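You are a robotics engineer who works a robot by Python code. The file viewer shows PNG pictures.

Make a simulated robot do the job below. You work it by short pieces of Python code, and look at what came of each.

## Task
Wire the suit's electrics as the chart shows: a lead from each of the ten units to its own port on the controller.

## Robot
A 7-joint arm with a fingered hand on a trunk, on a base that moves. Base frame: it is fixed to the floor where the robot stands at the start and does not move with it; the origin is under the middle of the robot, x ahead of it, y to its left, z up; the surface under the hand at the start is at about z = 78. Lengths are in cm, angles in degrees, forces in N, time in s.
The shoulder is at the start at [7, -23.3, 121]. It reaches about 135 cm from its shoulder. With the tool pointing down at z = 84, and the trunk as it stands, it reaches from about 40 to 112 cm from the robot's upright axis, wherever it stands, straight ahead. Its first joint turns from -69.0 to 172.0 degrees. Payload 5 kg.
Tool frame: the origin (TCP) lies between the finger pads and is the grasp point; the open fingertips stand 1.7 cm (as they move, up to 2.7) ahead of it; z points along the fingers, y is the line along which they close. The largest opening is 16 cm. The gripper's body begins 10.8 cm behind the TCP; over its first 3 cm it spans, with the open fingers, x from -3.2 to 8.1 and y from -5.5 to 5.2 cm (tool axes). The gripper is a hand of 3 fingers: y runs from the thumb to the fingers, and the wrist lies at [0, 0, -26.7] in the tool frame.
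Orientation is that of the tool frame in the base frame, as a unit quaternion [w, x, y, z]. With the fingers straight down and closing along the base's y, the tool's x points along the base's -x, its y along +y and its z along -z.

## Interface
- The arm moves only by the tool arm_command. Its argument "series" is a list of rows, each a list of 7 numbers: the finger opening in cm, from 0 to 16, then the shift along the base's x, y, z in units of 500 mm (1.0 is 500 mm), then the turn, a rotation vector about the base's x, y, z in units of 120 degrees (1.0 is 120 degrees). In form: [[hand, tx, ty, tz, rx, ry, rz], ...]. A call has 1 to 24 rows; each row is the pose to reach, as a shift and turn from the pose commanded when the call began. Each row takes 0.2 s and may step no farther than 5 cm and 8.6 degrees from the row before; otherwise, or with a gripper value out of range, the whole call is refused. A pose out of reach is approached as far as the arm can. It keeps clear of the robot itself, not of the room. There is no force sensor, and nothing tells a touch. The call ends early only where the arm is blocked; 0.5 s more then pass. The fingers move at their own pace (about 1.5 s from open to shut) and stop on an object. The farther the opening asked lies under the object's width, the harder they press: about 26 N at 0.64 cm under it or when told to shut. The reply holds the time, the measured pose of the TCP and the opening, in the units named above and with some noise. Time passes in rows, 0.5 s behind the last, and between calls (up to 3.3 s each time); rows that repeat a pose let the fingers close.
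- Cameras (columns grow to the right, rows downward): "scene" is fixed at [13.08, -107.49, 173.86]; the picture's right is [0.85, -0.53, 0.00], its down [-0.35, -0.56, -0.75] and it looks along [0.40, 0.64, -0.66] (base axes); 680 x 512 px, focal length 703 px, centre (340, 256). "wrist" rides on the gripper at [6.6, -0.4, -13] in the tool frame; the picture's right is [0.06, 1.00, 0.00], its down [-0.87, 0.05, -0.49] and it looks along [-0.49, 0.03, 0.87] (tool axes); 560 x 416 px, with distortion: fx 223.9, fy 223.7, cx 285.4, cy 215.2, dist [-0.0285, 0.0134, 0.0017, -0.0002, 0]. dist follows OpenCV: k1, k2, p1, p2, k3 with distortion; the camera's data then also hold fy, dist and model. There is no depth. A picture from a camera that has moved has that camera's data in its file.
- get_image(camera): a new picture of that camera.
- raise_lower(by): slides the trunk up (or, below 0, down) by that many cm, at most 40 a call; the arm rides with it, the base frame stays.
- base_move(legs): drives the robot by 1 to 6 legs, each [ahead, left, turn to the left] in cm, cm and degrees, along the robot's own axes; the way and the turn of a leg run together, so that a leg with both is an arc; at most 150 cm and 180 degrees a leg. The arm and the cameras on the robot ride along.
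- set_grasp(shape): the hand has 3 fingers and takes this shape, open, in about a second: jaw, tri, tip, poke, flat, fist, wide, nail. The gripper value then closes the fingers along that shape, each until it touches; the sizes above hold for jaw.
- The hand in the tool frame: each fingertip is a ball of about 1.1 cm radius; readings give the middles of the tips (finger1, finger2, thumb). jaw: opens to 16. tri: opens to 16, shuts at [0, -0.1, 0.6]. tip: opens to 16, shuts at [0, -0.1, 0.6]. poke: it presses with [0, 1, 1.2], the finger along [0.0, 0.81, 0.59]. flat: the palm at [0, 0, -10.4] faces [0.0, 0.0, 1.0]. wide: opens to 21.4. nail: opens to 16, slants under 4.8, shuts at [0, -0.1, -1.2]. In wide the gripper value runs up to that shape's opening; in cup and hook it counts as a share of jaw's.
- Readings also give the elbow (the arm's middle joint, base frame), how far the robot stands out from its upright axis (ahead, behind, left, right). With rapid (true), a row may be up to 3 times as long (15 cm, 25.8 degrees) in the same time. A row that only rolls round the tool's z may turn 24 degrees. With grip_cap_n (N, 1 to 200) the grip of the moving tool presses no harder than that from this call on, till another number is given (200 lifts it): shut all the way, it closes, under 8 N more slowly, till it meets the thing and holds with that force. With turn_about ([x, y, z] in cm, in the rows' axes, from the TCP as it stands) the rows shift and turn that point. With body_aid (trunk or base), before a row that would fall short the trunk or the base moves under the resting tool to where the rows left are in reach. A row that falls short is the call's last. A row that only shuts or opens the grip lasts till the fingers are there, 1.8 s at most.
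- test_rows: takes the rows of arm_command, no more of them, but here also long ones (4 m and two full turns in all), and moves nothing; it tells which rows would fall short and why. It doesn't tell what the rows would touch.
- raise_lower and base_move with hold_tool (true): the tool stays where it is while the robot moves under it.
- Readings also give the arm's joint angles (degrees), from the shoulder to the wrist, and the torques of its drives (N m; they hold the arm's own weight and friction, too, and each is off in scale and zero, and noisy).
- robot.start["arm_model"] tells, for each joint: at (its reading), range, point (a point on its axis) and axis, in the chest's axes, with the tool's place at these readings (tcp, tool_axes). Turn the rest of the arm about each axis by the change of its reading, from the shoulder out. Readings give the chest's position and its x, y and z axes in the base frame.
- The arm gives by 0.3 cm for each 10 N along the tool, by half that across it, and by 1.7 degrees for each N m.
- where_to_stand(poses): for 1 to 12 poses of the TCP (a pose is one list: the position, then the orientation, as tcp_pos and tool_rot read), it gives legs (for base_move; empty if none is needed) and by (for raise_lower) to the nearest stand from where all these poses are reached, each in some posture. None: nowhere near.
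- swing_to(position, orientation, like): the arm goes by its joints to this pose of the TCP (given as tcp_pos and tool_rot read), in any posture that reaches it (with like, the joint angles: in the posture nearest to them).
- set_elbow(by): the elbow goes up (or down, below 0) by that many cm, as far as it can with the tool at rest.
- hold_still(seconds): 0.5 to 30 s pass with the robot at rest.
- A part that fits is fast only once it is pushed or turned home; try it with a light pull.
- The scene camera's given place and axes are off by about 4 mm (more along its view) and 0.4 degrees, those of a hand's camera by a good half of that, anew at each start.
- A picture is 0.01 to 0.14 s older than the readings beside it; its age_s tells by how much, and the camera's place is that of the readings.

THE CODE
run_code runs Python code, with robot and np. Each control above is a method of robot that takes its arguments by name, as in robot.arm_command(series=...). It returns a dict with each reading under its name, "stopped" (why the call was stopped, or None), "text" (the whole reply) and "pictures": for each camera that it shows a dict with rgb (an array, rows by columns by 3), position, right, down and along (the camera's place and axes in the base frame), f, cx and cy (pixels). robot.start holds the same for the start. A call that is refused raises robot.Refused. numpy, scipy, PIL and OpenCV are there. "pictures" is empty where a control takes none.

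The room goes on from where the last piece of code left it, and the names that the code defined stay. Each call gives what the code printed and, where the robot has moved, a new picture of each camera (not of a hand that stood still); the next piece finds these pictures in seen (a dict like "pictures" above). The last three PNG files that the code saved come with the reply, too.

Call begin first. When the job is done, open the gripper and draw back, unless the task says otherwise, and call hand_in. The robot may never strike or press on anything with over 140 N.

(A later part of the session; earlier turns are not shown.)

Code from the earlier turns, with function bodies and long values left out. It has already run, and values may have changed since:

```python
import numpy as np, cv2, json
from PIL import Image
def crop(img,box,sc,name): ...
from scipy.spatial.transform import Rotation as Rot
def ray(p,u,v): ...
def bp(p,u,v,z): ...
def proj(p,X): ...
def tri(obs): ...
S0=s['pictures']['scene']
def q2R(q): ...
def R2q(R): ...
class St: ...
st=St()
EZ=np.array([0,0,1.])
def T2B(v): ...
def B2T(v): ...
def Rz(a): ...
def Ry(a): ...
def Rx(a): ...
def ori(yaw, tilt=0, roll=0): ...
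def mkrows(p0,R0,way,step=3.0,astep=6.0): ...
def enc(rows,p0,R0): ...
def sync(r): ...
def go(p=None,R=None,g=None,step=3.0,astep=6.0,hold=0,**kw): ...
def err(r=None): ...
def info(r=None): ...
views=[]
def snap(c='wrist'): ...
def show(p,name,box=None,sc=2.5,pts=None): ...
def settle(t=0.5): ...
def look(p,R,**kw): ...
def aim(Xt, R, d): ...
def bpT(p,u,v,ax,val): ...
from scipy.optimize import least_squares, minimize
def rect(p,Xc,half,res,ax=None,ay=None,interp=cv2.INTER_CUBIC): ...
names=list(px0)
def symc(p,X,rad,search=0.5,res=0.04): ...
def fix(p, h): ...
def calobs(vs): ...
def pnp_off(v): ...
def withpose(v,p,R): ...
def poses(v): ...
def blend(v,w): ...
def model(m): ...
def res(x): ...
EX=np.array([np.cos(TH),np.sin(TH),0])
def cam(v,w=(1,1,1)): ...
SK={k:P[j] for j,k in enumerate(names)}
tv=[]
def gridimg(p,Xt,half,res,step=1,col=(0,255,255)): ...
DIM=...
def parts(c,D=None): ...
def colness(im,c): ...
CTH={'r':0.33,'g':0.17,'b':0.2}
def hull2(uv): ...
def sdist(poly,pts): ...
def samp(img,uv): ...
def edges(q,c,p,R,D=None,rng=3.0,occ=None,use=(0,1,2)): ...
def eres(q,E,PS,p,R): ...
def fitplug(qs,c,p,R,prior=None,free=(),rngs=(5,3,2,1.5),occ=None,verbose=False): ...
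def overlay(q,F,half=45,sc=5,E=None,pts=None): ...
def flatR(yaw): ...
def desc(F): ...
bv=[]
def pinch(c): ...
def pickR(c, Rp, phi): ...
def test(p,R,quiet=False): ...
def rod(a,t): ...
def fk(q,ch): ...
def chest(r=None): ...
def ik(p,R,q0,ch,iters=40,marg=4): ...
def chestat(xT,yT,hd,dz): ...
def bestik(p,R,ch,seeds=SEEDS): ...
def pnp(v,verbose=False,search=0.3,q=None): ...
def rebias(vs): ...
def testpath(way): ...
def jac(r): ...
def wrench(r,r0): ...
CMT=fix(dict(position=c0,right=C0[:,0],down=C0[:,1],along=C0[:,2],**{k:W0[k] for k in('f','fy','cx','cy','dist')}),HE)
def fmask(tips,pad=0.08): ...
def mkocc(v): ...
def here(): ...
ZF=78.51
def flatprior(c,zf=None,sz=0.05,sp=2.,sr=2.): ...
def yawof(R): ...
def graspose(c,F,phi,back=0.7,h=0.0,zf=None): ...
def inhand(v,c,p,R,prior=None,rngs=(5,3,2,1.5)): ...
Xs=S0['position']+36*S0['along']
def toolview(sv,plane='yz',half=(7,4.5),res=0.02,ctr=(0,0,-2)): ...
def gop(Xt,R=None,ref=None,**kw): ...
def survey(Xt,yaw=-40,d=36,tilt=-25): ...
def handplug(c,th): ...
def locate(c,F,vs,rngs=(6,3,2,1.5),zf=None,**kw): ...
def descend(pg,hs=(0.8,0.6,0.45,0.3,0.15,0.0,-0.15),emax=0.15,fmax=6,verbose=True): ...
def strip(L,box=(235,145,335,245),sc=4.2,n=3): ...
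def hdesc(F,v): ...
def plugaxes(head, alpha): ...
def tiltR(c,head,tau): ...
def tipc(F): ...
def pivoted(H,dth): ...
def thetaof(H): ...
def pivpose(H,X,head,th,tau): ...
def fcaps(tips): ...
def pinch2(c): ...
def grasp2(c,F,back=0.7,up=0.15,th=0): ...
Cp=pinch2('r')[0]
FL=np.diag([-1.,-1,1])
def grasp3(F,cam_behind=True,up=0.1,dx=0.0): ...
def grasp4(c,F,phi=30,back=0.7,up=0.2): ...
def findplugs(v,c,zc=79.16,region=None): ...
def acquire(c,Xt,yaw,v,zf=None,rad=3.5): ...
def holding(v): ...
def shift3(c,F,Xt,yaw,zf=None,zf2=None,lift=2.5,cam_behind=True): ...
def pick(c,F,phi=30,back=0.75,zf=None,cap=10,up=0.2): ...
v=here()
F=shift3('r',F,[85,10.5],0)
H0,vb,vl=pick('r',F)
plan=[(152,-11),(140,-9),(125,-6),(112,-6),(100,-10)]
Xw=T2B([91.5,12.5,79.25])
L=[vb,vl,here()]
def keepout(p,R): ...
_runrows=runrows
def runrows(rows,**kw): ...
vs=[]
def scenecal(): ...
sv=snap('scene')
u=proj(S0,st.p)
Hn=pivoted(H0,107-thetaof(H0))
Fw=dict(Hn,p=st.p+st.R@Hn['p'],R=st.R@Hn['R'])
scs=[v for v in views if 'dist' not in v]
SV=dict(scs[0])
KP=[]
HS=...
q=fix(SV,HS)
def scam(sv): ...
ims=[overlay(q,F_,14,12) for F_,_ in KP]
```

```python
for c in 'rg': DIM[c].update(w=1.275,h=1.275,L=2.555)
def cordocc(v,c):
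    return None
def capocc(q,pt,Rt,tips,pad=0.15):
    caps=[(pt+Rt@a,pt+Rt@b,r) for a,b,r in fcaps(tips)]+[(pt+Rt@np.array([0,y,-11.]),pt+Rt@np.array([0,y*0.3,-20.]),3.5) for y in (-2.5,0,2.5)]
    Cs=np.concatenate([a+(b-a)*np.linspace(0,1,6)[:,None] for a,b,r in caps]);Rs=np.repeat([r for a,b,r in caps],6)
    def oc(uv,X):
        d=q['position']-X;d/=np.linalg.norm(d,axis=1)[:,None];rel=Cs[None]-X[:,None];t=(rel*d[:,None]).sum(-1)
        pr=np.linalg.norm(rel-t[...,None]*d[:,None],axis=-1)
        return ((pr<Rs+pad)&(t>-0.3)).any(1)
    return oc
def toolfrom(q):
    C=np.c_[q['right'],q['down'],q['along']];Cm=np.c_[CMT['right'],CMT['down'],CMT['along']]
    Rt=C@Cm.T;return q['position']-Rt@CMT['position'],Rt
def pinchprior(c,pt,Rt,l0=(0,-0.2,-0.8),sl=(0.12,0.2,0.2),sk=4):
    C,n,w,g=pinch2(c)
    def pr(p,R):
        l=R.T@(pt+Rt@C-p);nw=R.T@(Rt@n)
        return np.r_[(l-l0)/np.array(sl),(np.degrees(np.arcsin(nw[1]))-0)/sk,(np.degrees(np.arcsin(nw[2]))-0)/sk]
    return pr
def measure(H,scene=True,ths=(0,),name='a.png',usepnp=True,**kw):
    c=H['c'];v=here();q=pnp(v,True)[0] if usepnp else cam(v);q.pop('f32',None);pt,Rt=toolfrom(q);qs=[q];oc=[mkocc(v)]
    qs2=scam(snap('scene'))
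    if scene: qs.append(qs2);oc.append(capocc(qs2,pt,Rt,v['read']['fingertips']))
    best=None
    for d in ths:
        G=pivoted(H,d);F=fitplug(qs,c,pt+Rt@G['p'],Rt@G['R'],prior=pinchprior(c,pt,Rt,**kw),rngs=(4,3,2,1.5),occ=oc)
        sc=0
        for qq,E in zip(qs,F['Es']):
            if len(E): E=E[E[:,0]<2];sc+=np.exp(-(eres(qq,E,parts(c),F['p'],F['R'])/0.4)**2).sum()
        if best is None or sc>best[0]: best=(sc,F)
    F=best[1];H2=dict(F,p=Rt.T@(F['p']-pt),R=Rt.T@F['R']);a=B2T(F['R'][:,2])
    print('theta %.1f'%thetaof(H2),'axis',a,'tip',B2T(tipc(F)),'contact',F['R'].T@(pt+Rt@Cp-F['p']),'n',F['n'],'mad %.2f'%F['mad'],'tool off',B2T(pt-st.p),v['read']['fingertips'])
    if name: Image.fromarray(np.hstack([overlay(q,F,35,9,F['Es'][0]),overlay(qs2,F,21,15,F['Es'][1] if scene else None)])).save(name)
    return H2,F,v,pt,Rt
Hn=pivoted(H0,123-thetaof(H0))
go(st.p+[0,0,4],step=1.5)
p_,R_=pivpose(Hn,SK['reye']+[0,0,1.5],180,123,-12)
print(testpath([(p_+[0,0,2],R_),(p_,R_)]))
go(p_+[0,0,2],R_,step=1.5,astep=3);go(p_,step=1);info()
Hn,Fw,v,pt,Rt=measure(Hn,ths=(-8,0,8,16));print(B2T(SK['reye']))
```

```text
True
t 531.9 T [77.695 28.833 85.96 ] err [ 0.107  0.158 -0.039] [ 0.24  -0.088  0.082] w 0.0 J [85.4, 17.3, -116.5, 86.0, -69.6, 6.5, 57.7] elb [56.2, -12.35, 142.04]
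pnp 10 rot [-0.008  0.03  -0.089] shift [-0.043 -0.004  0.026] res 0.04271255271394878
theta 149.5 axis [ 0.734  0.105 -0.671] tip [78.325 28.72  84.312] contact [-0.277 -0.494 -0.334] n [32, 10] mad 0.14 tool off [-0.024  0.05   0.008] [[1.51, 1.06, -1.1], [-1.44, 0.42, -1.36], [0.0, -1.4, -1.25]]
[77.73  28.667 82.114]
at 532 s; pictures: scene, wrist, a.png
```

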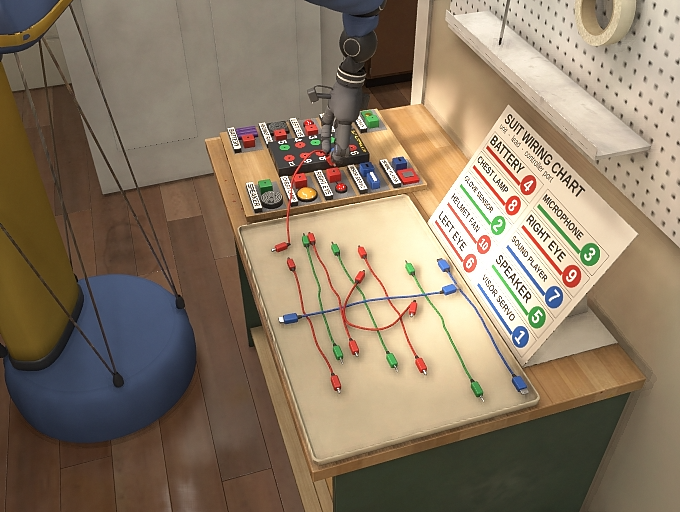

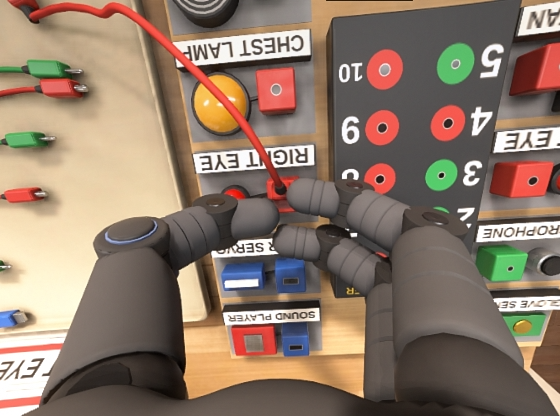

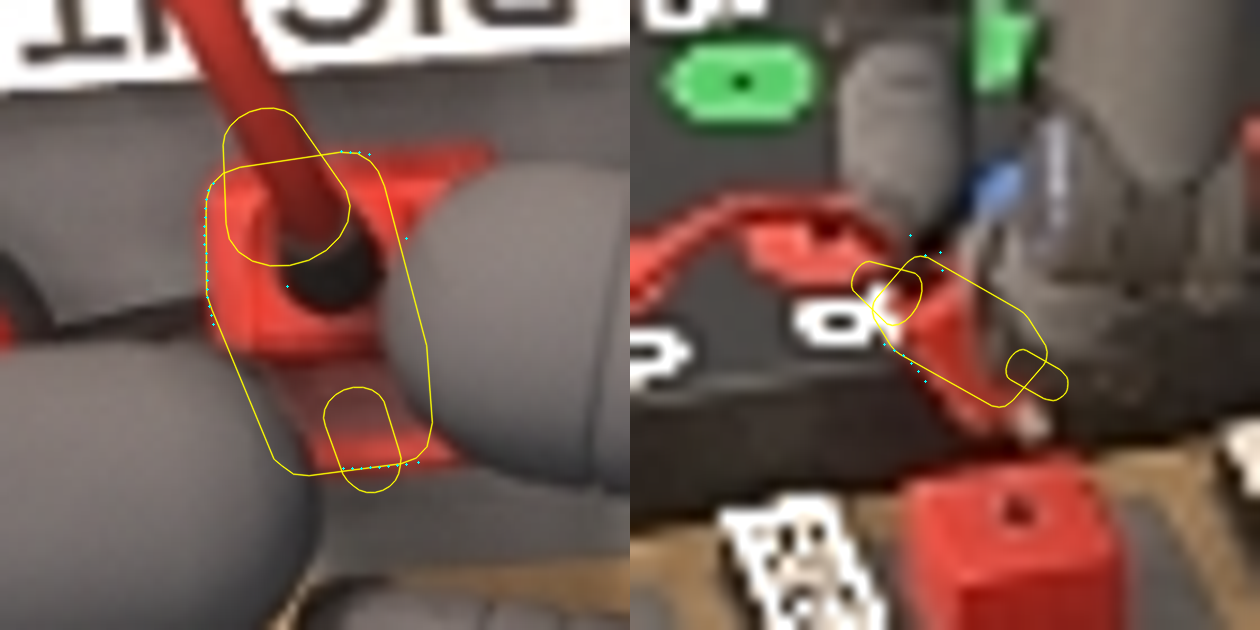

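```python
q=pnp(v)[0];sv=scam(views[-1])
def crop2px(q,F,half,sc,x,y):
    u=proj(q,F['p']);return np.array([int(u[0]-half),int(u[1]-half)])+(np.array([x,y])+.5)/sc-.5
ut=crop2px(sv,Fw,21,15,1030-630,422);ur=crop2px(q,Fw,35,9,328,275);uf=crop2px(q,Fw,35,9,355,440)
def f(x):
    G=pivoted(H0,123-thetaof(H0));p=pt+Rt@G['p']+x[:3];R=Rt@G['R']@Rot.from_rotvec(x[3:]).as_matrix();F=dict(G,p=p,R=R)
    rel=p-R[:,2]*1.5;fr=p+R[:,2]*1.2-R[:,1]*0.6
    return np.r_[(proj(sv,tipc(F))-ut)/0.3,(proj(q,rel)-ur)/0.7,(proj(q,fr)-uf)/np.array([2,1]),pinchprior('r',pt,Rt)(p,R)],F
o=least_squares(lambda x:f(x)[0],np.zeros(6));Fm=f(o.x)[1];Hm=dict(Fm,p=Rt.T@(Fm['p']-pt),R=Rt.T@Fm['R'])
print(o.fun,thetaof(Hm),B2T(tipc(Fm)-SK['reye']),B2T(Fm['R'][:,2]),Fm['R'].T@(pt+Rt@Cp-Fm['p']))
Image.fromarray(np.hstack([overlay(q,Fm,35,9),overlay(sv,Fm,21,15)])).save('a.png')
```

```text
[-0.424  0.222  0.236 -0.047  0.329  0.735 -0.864 -0.484  0.343 -0.067  0.081] 129.99221604255945 [0.207 0.006 1.59 ] [ 0.47   0.009 -0.883] [-0.104 -0.297 -0.731]
at 532 s; pictures: a.png
```

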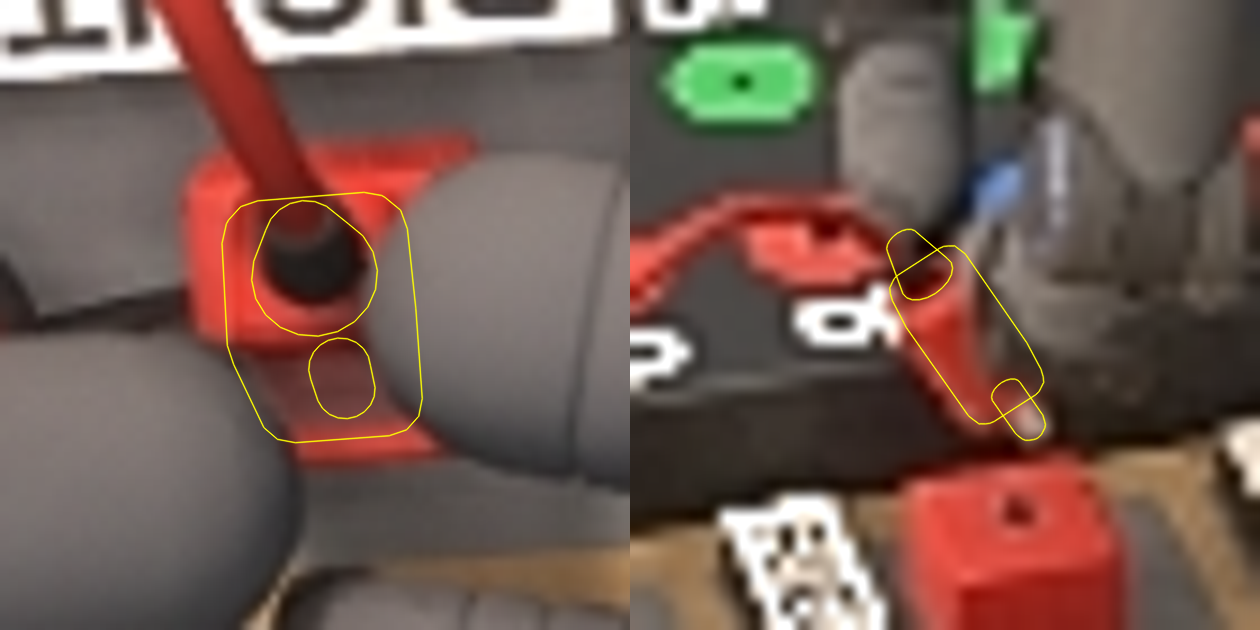

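```python
off=pt-st.p
def inspose(H,k,head,tau,alpha,depth,dxy=(0,0)):
    th=90+alpha-tau;p,R=pivpose(H,SK[k]+T2B([dxy[0],dxy[1],-depth]),head,th,tau);return p-off,R
def scrop(X,sv=None,w=24,h=(30,12),sc=9):
    sv=sv or snap('scene');u=proj(scam(sv),X);return show(sv,None,(u[0]-w,u[1]-h[0],u[0]+w,u[1]+h[1]),sc)
def tile(ims,name,n=3):
    ims=list(ims)+[ims[0]*0]*(-len(ims)%n);Image.fromarray(np.vstack([np.hstack(ims[i:i+n]) for i in range(0,len(ims),n)])).save(name)
r0=go(*inspose(Hm,'reye',180,-12,28,-0.7),step=0.4);ims=[scrop(SK['reye'])];L=[here()]
for al,d in ((28,-0.25),(28,0.05),(20,0.15),(12,0.3),(5,0.5)):
    r=go(*inspose(Hm,'reye',180,-12,al,d),step=0.15,astep=1.5);v=here();L.append(v);ims.append(scrop(SK['reye']))
    print(al,d,'F',wrench(r,r0),'err',B2T(err()[0]),v['read']['fingertips'])
    if not holding(v): break
tile(ims,'b.png');strip(L,box=(240,155,320,235),sc=5)
```

```text
28 -0.25 F [-0.771  0.423  0.703] err [ 0.045 -0.099  0.001] [[1.51, 1.06, -1.1], [-1.44, 0.42, -1.36], [0.0, -1.4, -1.25]]
28 0.05 F [-1.552  0.261  5.034] err [ 0.063  0.02  -0.029] [[1.52, 0.41, -1.42], [-1.44, 0.42, -1.36], [0.04, -1.04, -1.49]]
at 537 s; pictures: scene, wrist, b.png, a.png
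```

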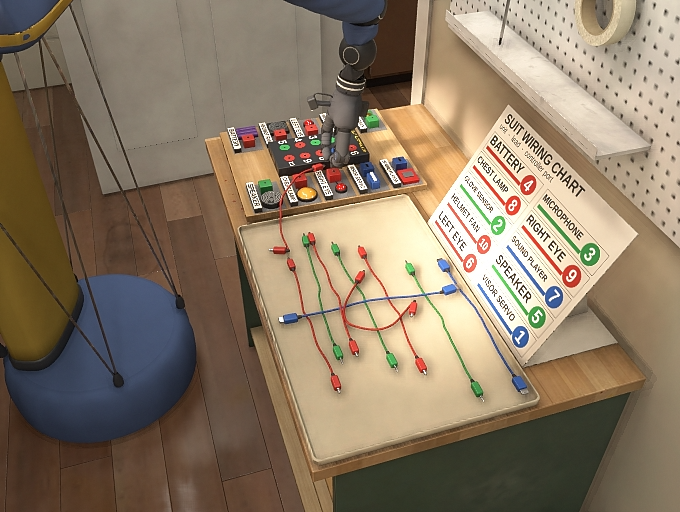

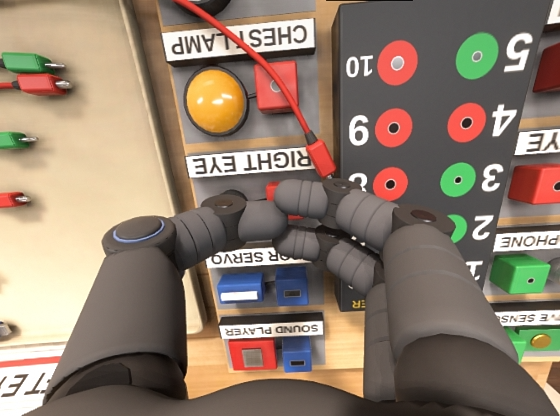

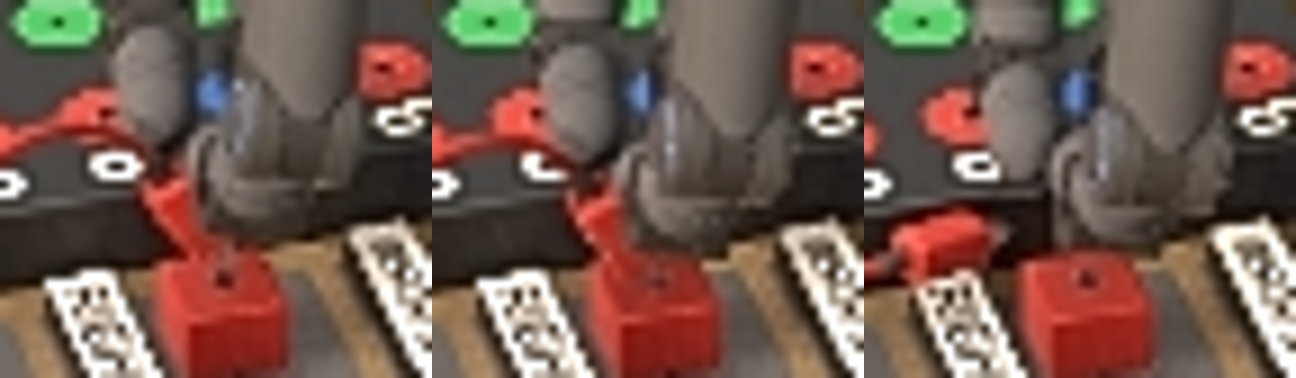

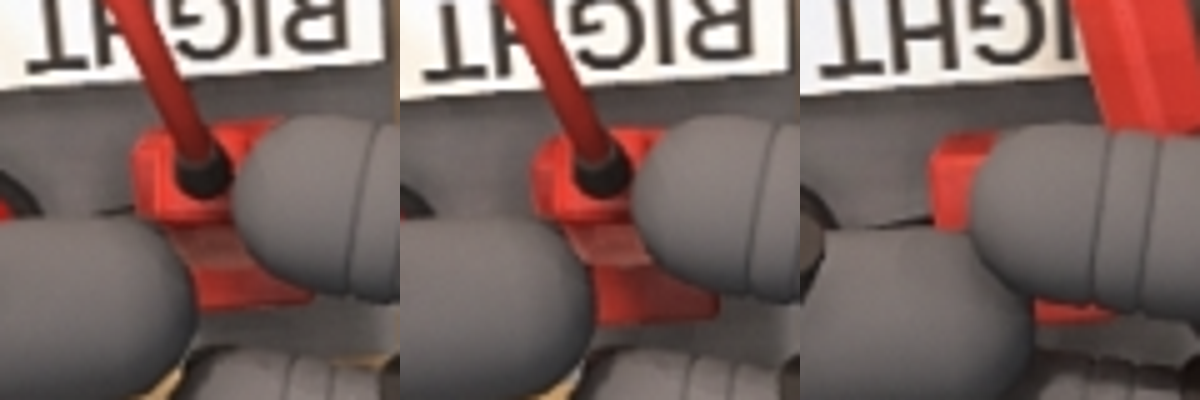

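```python
go(st.p+[0,0,10],g=3,step=2)
cands=[v for v in views if 'dist' not in v and np.linalg.norm(v['cmd'][0]-Xs)<2];v=cands[-1];p_,R_=v['cmd'];q=scam(v)
res=0.03;im=rect(q,p_+R_@np.array([0,0,-10.]),(10,14),res,R_[:,0],-R_[:,2]).copy();im=(255*(im/255.)**0.6).astype(np.uint8)
for x in range(-9,10):
    for z in range(-24,4):
        cv2.circle(im,(int((x+10)/res),int((z+24)/res)),2 if x%5==0 and z%5==0 else 1,(0,255,255),-1)
Image.fromarray(im).save('a.png')
def lowR(head,el):
    # fingers point along table heading 'head', 'el' degrees down; camera on top
    z=T2B([np.cos(np.radians(head))*np.cos(np.radians(el)),np.sin(np.radians(head))*np.cos(np.radians(el)),-np.sin(np.radians(el))])
    y=np.cross(z,EZ);y/=np.linalg.norm(y);return np.c_[np.cross(y,z),y,z]
SEEDS2=([100,30,-110,90,-50,20,-100],[50,50,-80,80,0,0,140],[30,30,-20,90,40,0,-120],[30,30,-20,90,40,0,100])
for stand in [(12,58,-19,30),(0,58,-19,20),(-8,55,-10,10),(-8,55,-10,25)]:
    ch=chestat(*stand);print(stand)
    for k in ('speaker','battery','10','reye','1','player','glove'):
        R_=lowR(0,15);row=[]
        for sd in SEEDS2:
            q_,e,m,P=ik(SK[k]+[0,0,2.4],R_,sd,ch,30)
            row.append('%3d %s'%(m,q_.round().astype(int).tolist()) if e<0.3 else '--')
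        print(' ',k,*row[:3],sep=' | ')
```

```text
(12, 58, -19, 30)
  | speaker | -- |  30 [9, 46, -81, 113, 54, -17, 118] | --
  | battery | -- |  25 [1, 27, -79, 110, 58, -17, 99] | --
  | 10 | -- |  30 [14, 36, -82, 109, 54, -23, 114] | --
  | reye | -- |  41 [18, 38, -76, 102, 42, -23, 125] | --
  | 1 | -- |  37 [23, 26, -81, 96, 46, -28, 120] | --
  | player | -- |  45 [22, 27, -63, 88, 26, -21, 127] | --
  | glove | -- |  37 [27, 14, -79, 84, 42, -29, 122] | --
(0, 58, -19, 20)
  | speaker | -- |  27 [21, 45, -79, 117, 47, -31, 120] | --
  | battery |   7 [73, 4, -132, 113, -66, -107, -80] |  25 [14, 24, -79, 114, 58, -32, 97] |   4 [80, -2, -143, 115, -43, -104, -90]
  | 10 | -- |  32 [26, 34, -81, 111, 47, -36, 118] | --
  | reye | -- |  41 [25, 34, -67, 103, 29, -31, 127] | --
  | 1 | -- |  44 [31, 22, -73, 95, 35, -36, 123] | --
  | player |   4 [81, 15, -142, 83, 35, -50, -166] |  43 [29, 20, -54, 84, 15, -26, 126] |   4 [81, 15, -142, 83, 35, -50, -166]
  | glove |   6 [80, 1, -140, 82, 23, -63, -156] |  32 [34, 9, -70, 81, 32, -34, 123] |   6 [80, 1, -140, 82, 23, -63, -156]
(-8, 55, -10, 10)
  | speaker | -- |  20 [26, 47, -75, 123, 50, -44, 119] | --
  | battery |  13 [78, 15, -121, 119, -60, -101, -94] |  24 [13, 19, -65, 119, 60, -41, 86] |  15 [84, 13, -129, 120, -46, -99, -100]
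  | 10 | -- |  28 [33, 37, -77, 116, 50, -48, 117] | --
  | reye | -- |  36 [27, 37, -58, 108, 26, -42, 128] | --
  | 1 |   5 [91, 16, -142, 99, 25, -68, -158] |  45 [35, 25, -65, 99, 33, -46, 124] |   5 [91, 16, -142, 99, 25, -68, -158]
  | player |  10 [88, 24, -137, 87, 23, -51, -159] |  45 [32, 23, -44, 87, 11, -34, 126] |  10 [88, 24, -137, 87, 23, -51, -159]
  | glove |  14 [87, 9, -132, 84, 8, -62, -148] |  35 [39, 12, -62, 83, 29, -42, 123] |  14 [87, 10, -132, 84, 8, -62, -148]
(-8, 55, -10, 25)
  | speaker | -- |  35 [19, 42, -75, 108, 49, -30, 124] | --
  | battery |  12 [72, 4, -135, 102, -71, -102, -68] |  24 [17, 23, -76, 104, 59, -33, 105] |  10 [74, 3, -137, 103, -67, -101, -70]
  | 10 | -- |  36 [25, 33, -76, 101, 47, -34, 123] | --
  | reye | -- |  44 [22, 32, -59, 93, 30, -28, 128] | --
  | 1 | -- |  42 [28, 20, -65, 84, 34, -31, 125] | --
  | player |   8 [75, 19, -138, 71, 31, -47, -161] |  41 [29, 19, -48, 73, 17, -20, 126] |   8 [75, 19, -138, 71, 31, -47, -161]
  | glove |  10 [74, 5, -136, 69, 20, -57, -154] |  30 [33, 7, -61, 68, 30, -27, 124] |  10 [74, 5, -136, 69, 20, -57, -154]
at 538 s; pictures: scene, wrist, a.png
```

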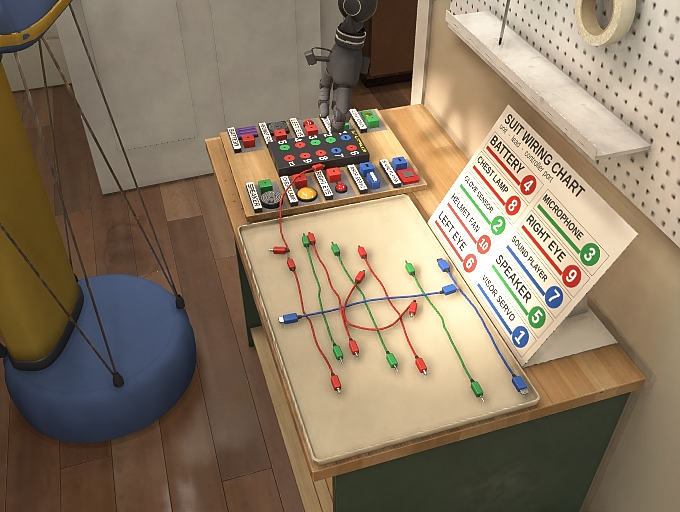

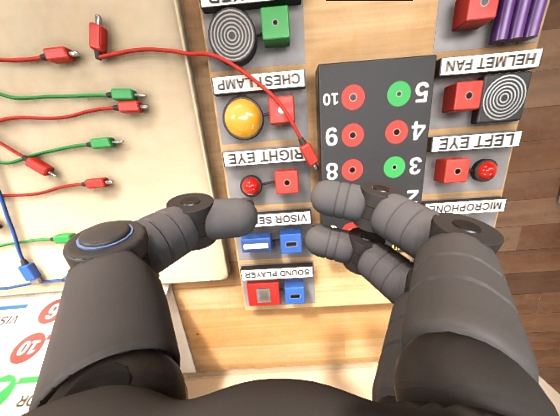

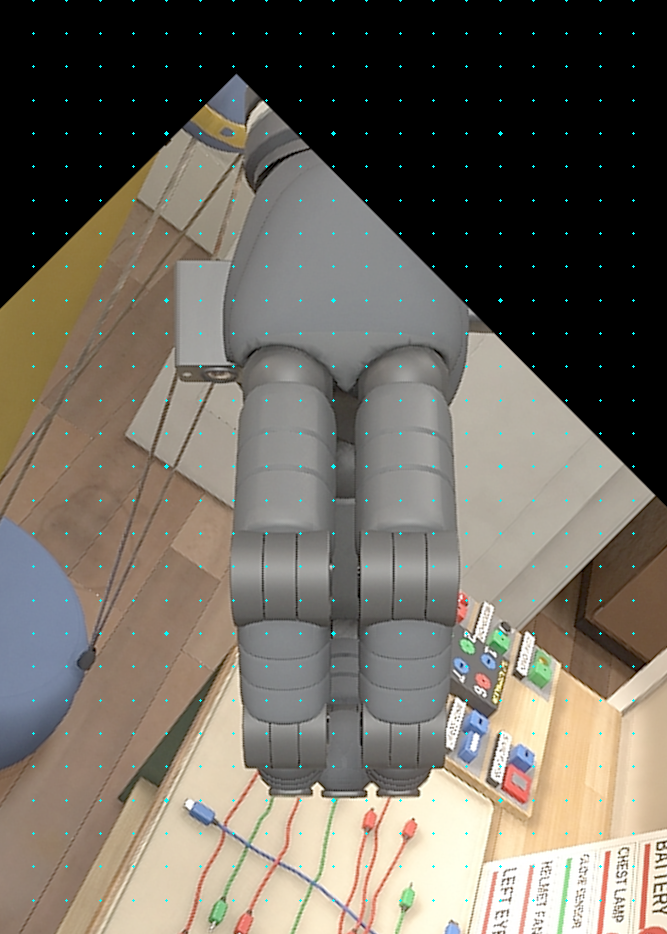

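```python
def vertR(hx,th=0):
    # tool x toward table heading hx, fingers down; th leans the hand toward the camera side
    x=T2B([np.cos(np.radians(hx)),np.sin(np.radians(hx)),0]);R=np.c_[x,np.cross(-EZ,x),-EZ]
    return R@Ry(-th)
print(vertR(180,20)[:,2]@EX)
go(T2B([64,8,90]),vertR(180),g=4);v=here()
F=acquire('r',np.array([59.5,8.5]),180,v)
Image.fromarray(gridimg(cam(v),[61,8,79.15],(7,7),0.02)).save('a.png')
```

```text
0.3420201433256686
c [60.304  8.59  79.151] yaw 159.9 pitch -0.2 roll 1.4 n [98] mad 0.08
at 541 s; pictures: scene, wrist, a.png
```

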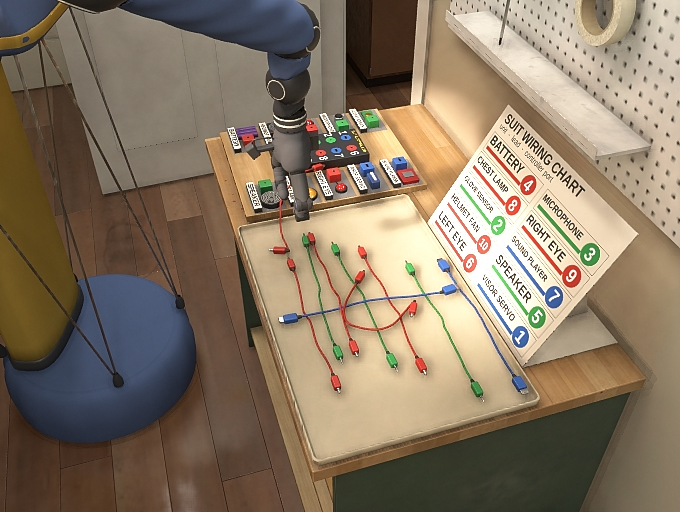

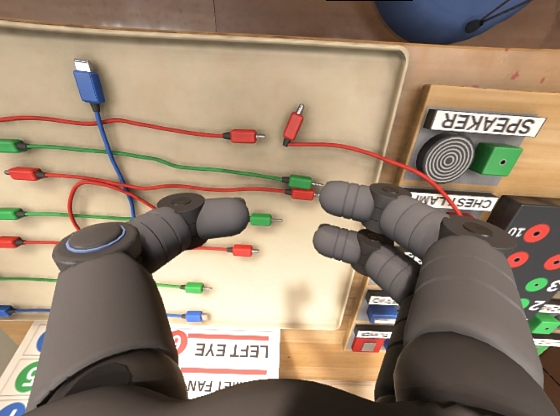

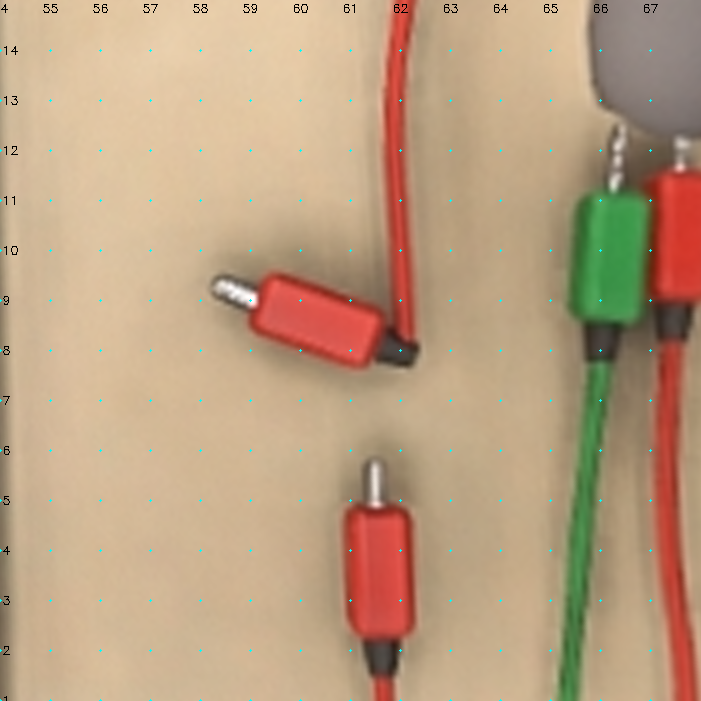

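```python
pg,Rg=grasp3(F,False,up=0.25);go(pg+[0,0,3],Rg,g=2.4,hold=1);v=here();F=locate('r',F,[v],rngs=(3,2,1.5))
pg,Rg=grasp3(F,False,up=0.25);go(pg,Rg,step=0.8);L=[here()];go(g=0,hold=4,grip_cap_n=12);L.append(here());go(st.p+[0,0,2],step=0.7)
v=here();L.append(v);print(v['read']);assert holding(v)
ims=[]
for X in ([62,12,92],[66,20,104],[71,27,112],[72,27,118],[60,14,118],[60,14,112],[66,13.5,104],[76,12,93],[84,10,84]):
    go(T2B(X),vertR(200),step=2)
    if X[2]==118: settle(1.5)
    ims.append(show(snap('scene'),None,(200,0,450,300),1.2))
L.append(here());print(L[-1]['read']);strip(L,box=(230,150,330,250),sc=3.4,n=4);tile(ims,'b.png',5)
```

```text
c [60.241  8.614 79.145] yaw 160.8 pitch -0.1 roll -0.1 n [117] mad 0.06
{'fingertips': [[1.53, 1.11, -1.25], [-1.47, 1.26, -1.1], [-0.02, -1.54, -1.31]], 'grip_width': 0.29, 'joint angles': [85.4, 46.4, -124.6, 108.6, -54.7, -14.5, 58.7], 'joint torques': [36.04, 3.38, 13.38, 4.02, 0.38, 0.72, 0.14]}
{'fingertips': [[1.57, 0.41, -1.22], [-1.55, 0.49, -1.29], [-0.05, -0.75, -1.56]], 'grip_width': 0.02, 'joint angles': [90.9, 26.7, -126.9, 81.9, -54.0, 5.0, 17.6], 'joint torques': [49.11, 3.27, 15.18, -2.06, 0.25, 0.45, 0.34]}
at 571 s; pictures: scene, wrist, a.png, b.png
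```

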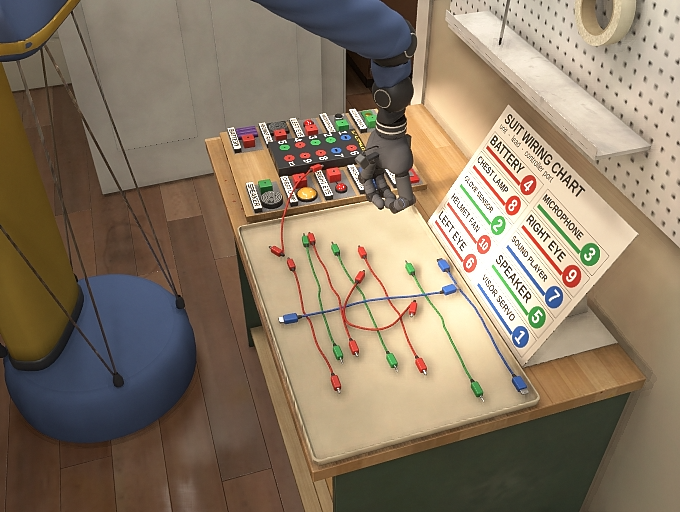

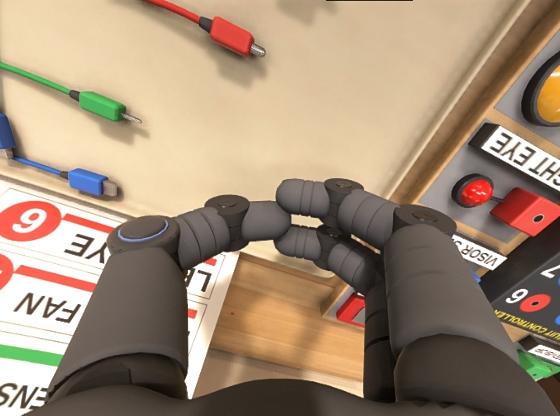

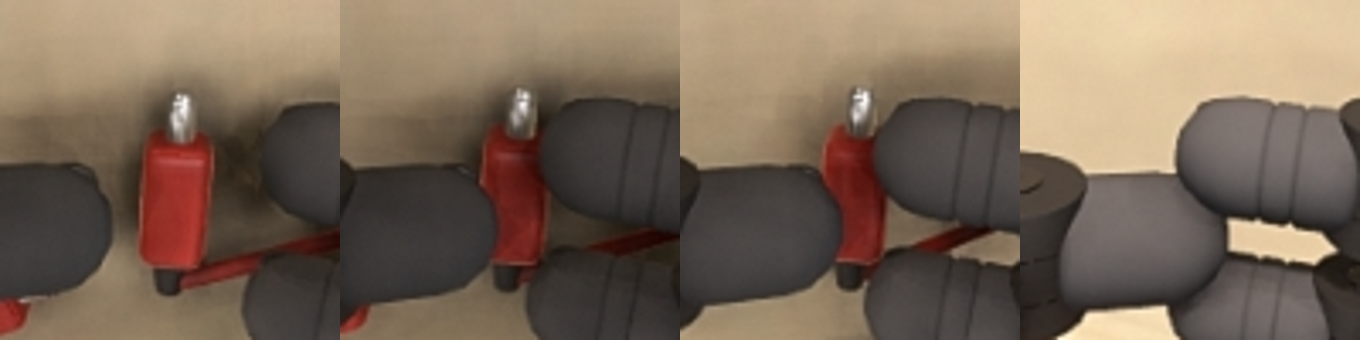

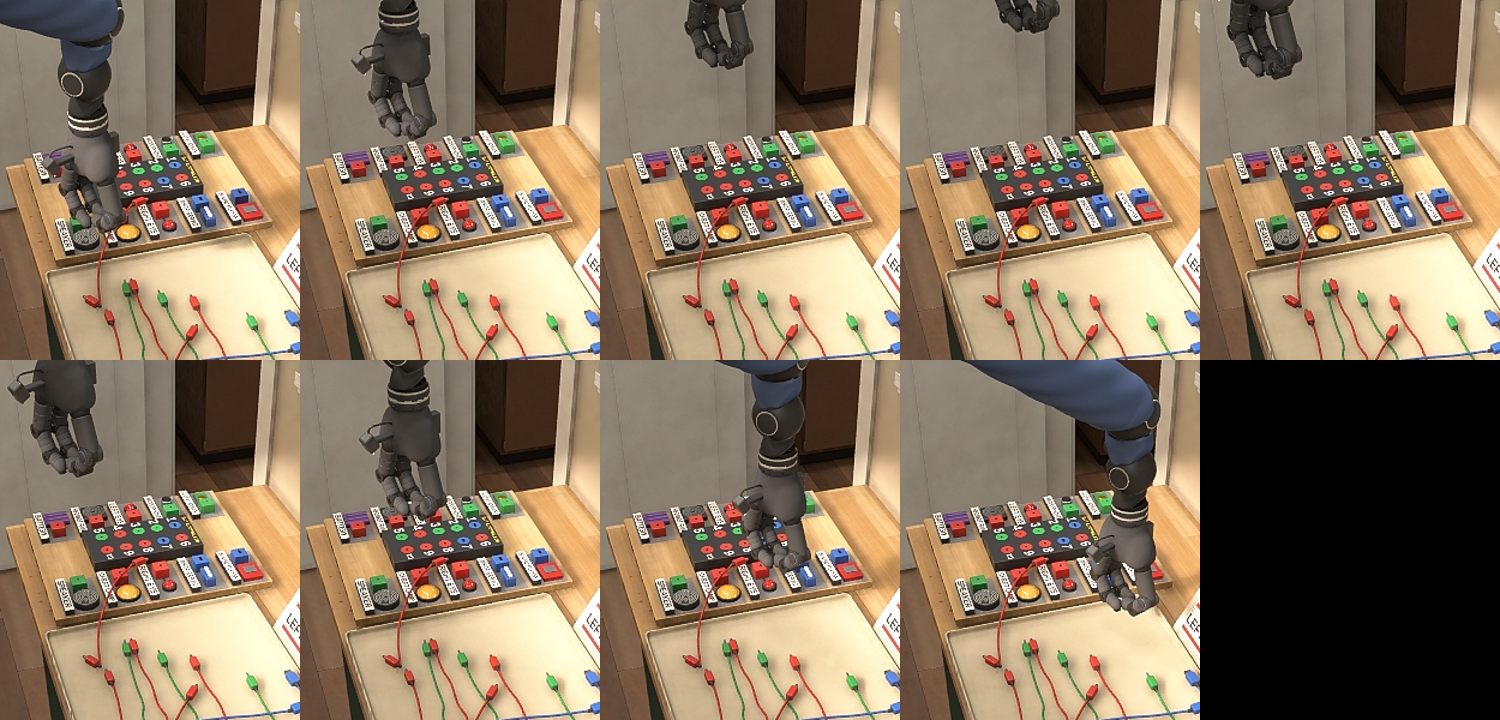

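```python
NZ=-0.2
def grasp3(F,cam_behind=True,up=-0.05,dx=0.0,th=0):
    a=flatR(yawof(F['R']))[:,2];hx=yawof(F['R'])+(180 if cam_behind else 0);R=vertR(hx,th)
    return F['p']+[0,0,up]-dx*a-R@np.array([0,-0.1,NZ]),R
def gap(r):
    t=np.array(r['fingertips']);return t[0,1]-t[2,1],t[1,1]-t[2,1]
def held(r=None):
    return max(gap(r or st.last))>2.3
def carry(p=None,R=None,seg=7,step=1.75,astep=5):
    p=st.p if p is None else p;R=st.R if R is None else R
    rows=mkrows(st.p,st.R,[(np.array(p,float),R,st.g)],step,astep)
    for i in range(0,len(rows),seg):
        runrows(rows[i:i+seg])
        if not held(): raise RuntimeError('lost the plug at %s %s'%(B2T(st.p),st.last['fingertips']))
go(T2B([63,9,88]),vertR(160),g=4);v=here();F=acquire('r',np.array([59.8,8.5]),140,v)
pg,Rg=grasp3(F,False);go(pg+[0,0,3],Rg,g=2.4,hold=1);v=here();F=locate('r',F,[v],rngs=(3,2,1.5))
pg,Rg=grasp3(F,False);descend(pg,hs=(0.3,0));L=[here()];go(g=0,hold=4,grip_cap_n=8);L.append(here());go(st.p+[0,0,2],step=0.7);L.append(here())
for i in range(3):
    carry(st.p+T2B([0,2,2]),st.R@Rz(-20));carry(st.p+T2B([0,-2,-2]),st.R@Rz(20));L.append(here())
for v in L: print(v['read']['grip_width'],v['read']['fingertips'])
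strip(L,box=(230,150,330,250))
```

```text
c [59.63   8.557 79.145] yaw 122.1 pitch -0.1 roll 0.7 n [101] mad 0.05
c [59.712  8.409 79.132] yaw 122.5 pitch -0.1 roll -0.7 n [115] mad 0.05
  h 0.3 ez -0.06 Fz -2.8 [[1.51, 2.34, -1.13], [-1.52, 2.32, -1.21], [0.06, -2.37, -1.43]]
  h 0 ez 0.12 Fz -1.3 [[1.51, 2.34, -1.13], [-1.52, 2.32, -1.21], [0.06, -2.37, -1.43]]
2.36 [[1.51, 2.34, -1.13], [-1.52, 2.32, -1.21], [0.06, -2.37, -1.43]]
0.64 [[1.46, 1.35, -1.15], [-1.47, 1.19, -1.11], [-0.09, -1.64, -1.3]]
0.41 [[1.46, 1.22, -1.16], [-1.58, 1.2, -1.25], [-0.02, -1.64, -1.28]]
0.41 [[1.46, 1.22, -1.16], [-1.58, 1.2, -1.25], [-0.02, -1.64, -1.28]]
0.38 [[1.46, 1.22, -1.16], [-1.47, 1.24, -1.09], [-0.02, -1.64, -1.28]]
0.42 [[1.48, 1.23, -1.19], [-1.47, 1.24, -1.09], [-0.02, -1.64, -1.28]]
at 594 s; pictures: scene, wrist, a.png
```

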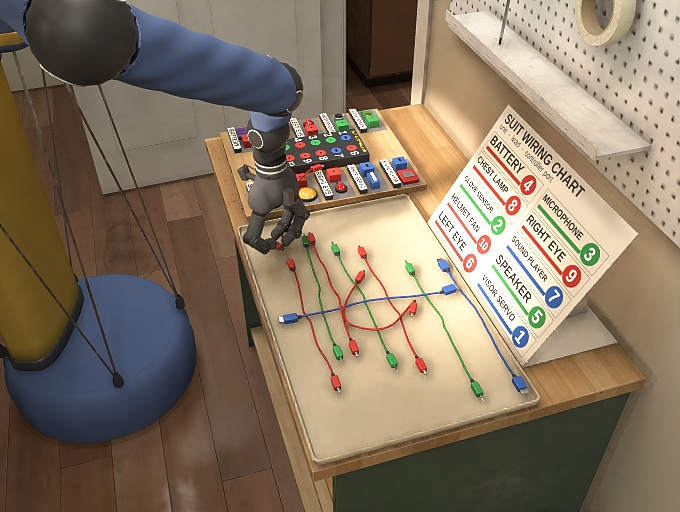

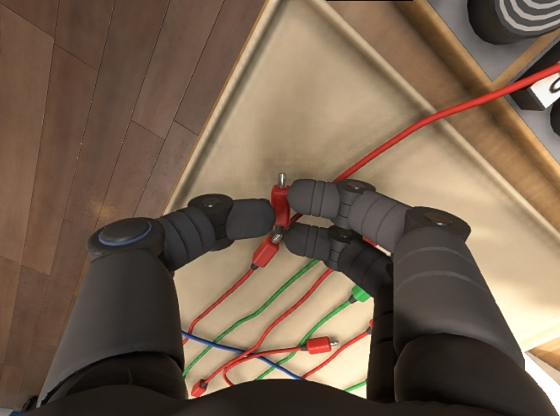

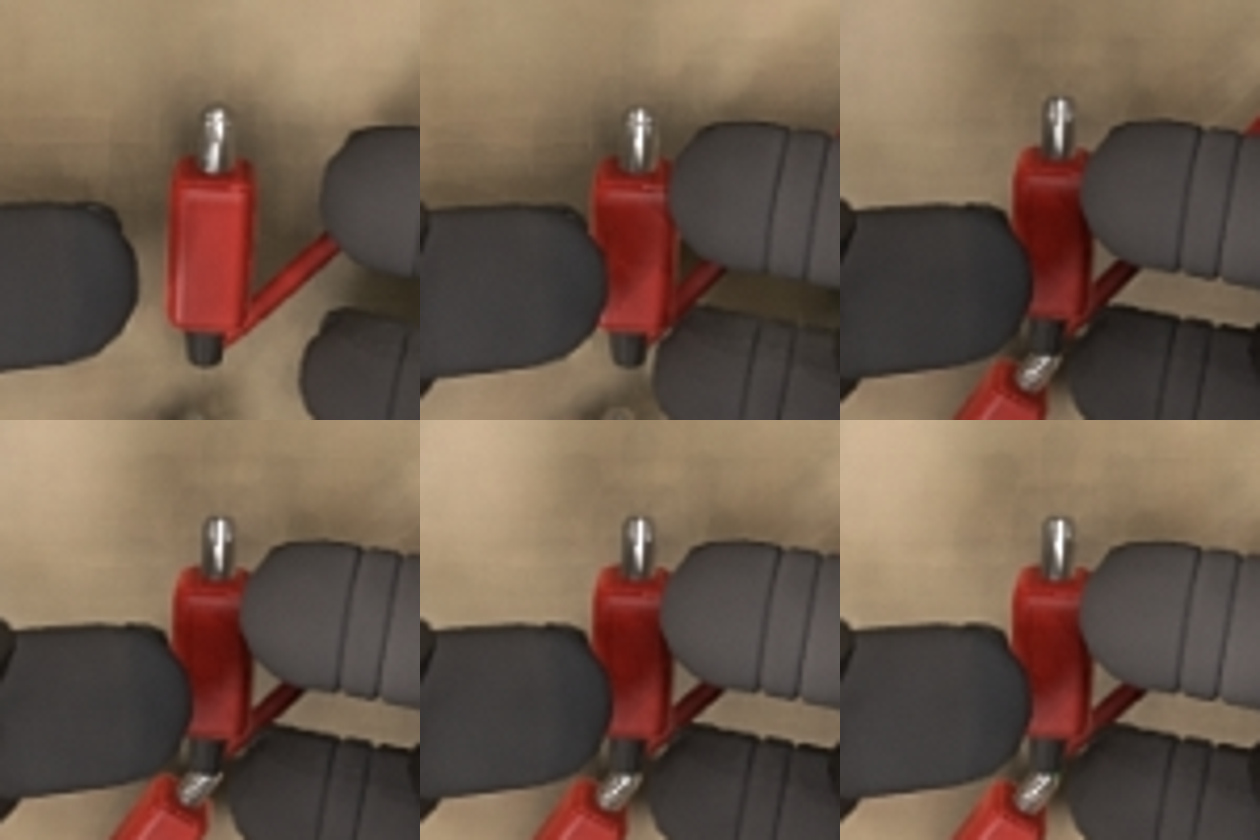

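```python
ims=[]
for X,hx in (([62,12,92],130),([66,20,104],150),([71,27,112],170),([72,27,118],190),([60,14,118],200),([60,14,112],210),([66,13.5,104],220),([76,12,93],230),([84,9,84],240)):
    carry(T2B(X),vertR(hx))
    if X[2]==118: settle(1.5)
    ims.append(show(snap('scene'),None,(200,0,450,300),1.2))
tile(ims,'b.png',5)
carry(T2B([84,9,79.35]),step=0.8);go(g=2.6,hold=3);go(st.p+[0,0,4]);v=here()
```

```text
at 625 s; pictures: scene, wrist, b.png
```

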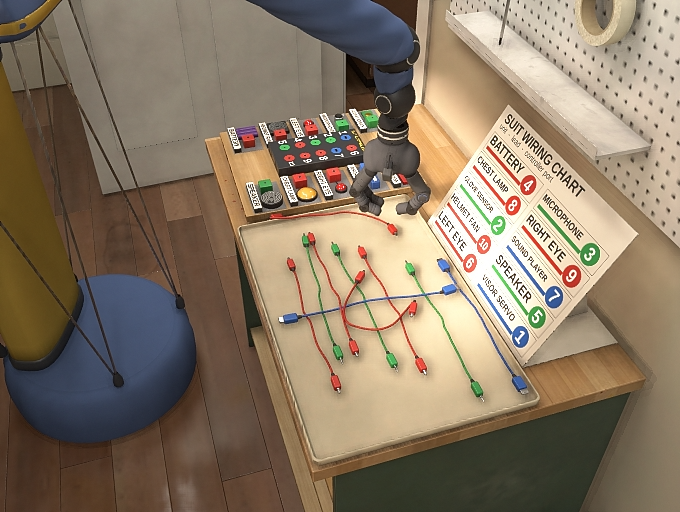

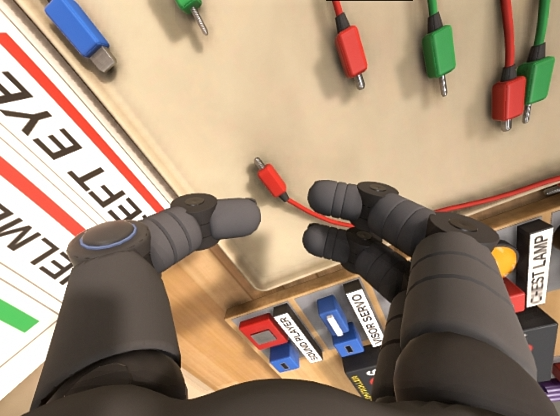

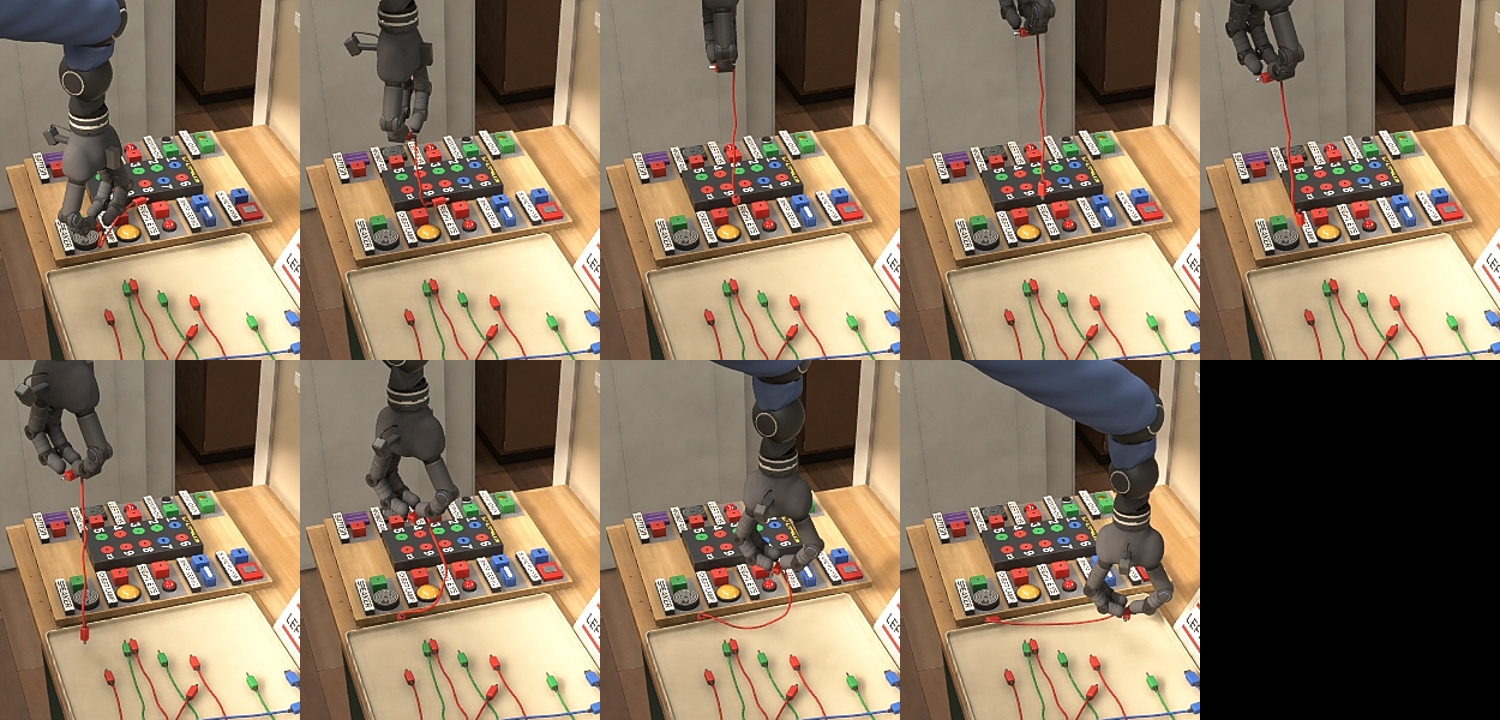

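```python
def nailpick(c,F,cam_behind=False,zf=None,up=-0.05,cap=8,**kw):
    pg,Rg=grasp3(F,cam_behind,up);go(pg+[0,0,3],Rg,g=DIM[c]['w']+1.1,hold=1,astep=5);v=here();F=locate(c,F,[v],rngs=(3,2,1.5),zf=zf,**kw)
    pg,Rg=grasp3(F,cam_behind,up);go(pg,Rg,step=0.7);L=[here()];go(g=0,hold=4,grip_cap_n=cap);go(st.p+[0,0,2],step=0.6);L.append(here())
    print(L[-1]['read']['grip_width'],L[-1]['read']['fingertips']);assert held()
    return L
F=acquire('r',np.array([84.5,8.3]),-85,v)
L=nailpick('r',F)
ims=[]
for X,hx in (([78,13,97],240),([62,12,101],210),([51,4,92],190),([48.5,2,82],190),([48.5,2,77],190)):
    carry(T2B(X),vertR(hx));ims.append(show(snap('scene'),None,(170,100,420,350),1.6))
go(g=3,hold=3);settle(2);ims.append(show(snap('scene'),None,(170,100,420,350),1.6));go(g=6);go(st.p+[0,0,7]);settle(1);v=here()
tile(ims,'b.png',3)
```

```text
c [84.784  8.322 79.114] yaw -82.7 pitch 0.2 roll 2.5 n [120] mad 0.06
c [84.815  8.363 79.087] yaw -82.1 pitch 0.6 roll 0.9 n [124] mad 0.12
0.62 [[1.47, 1.16, -1.26], [-1.56, 1.22, -1.21], [0.09, -1.71, -1.31]]
at 654 s; pictures: scene, wrist, b.png
```

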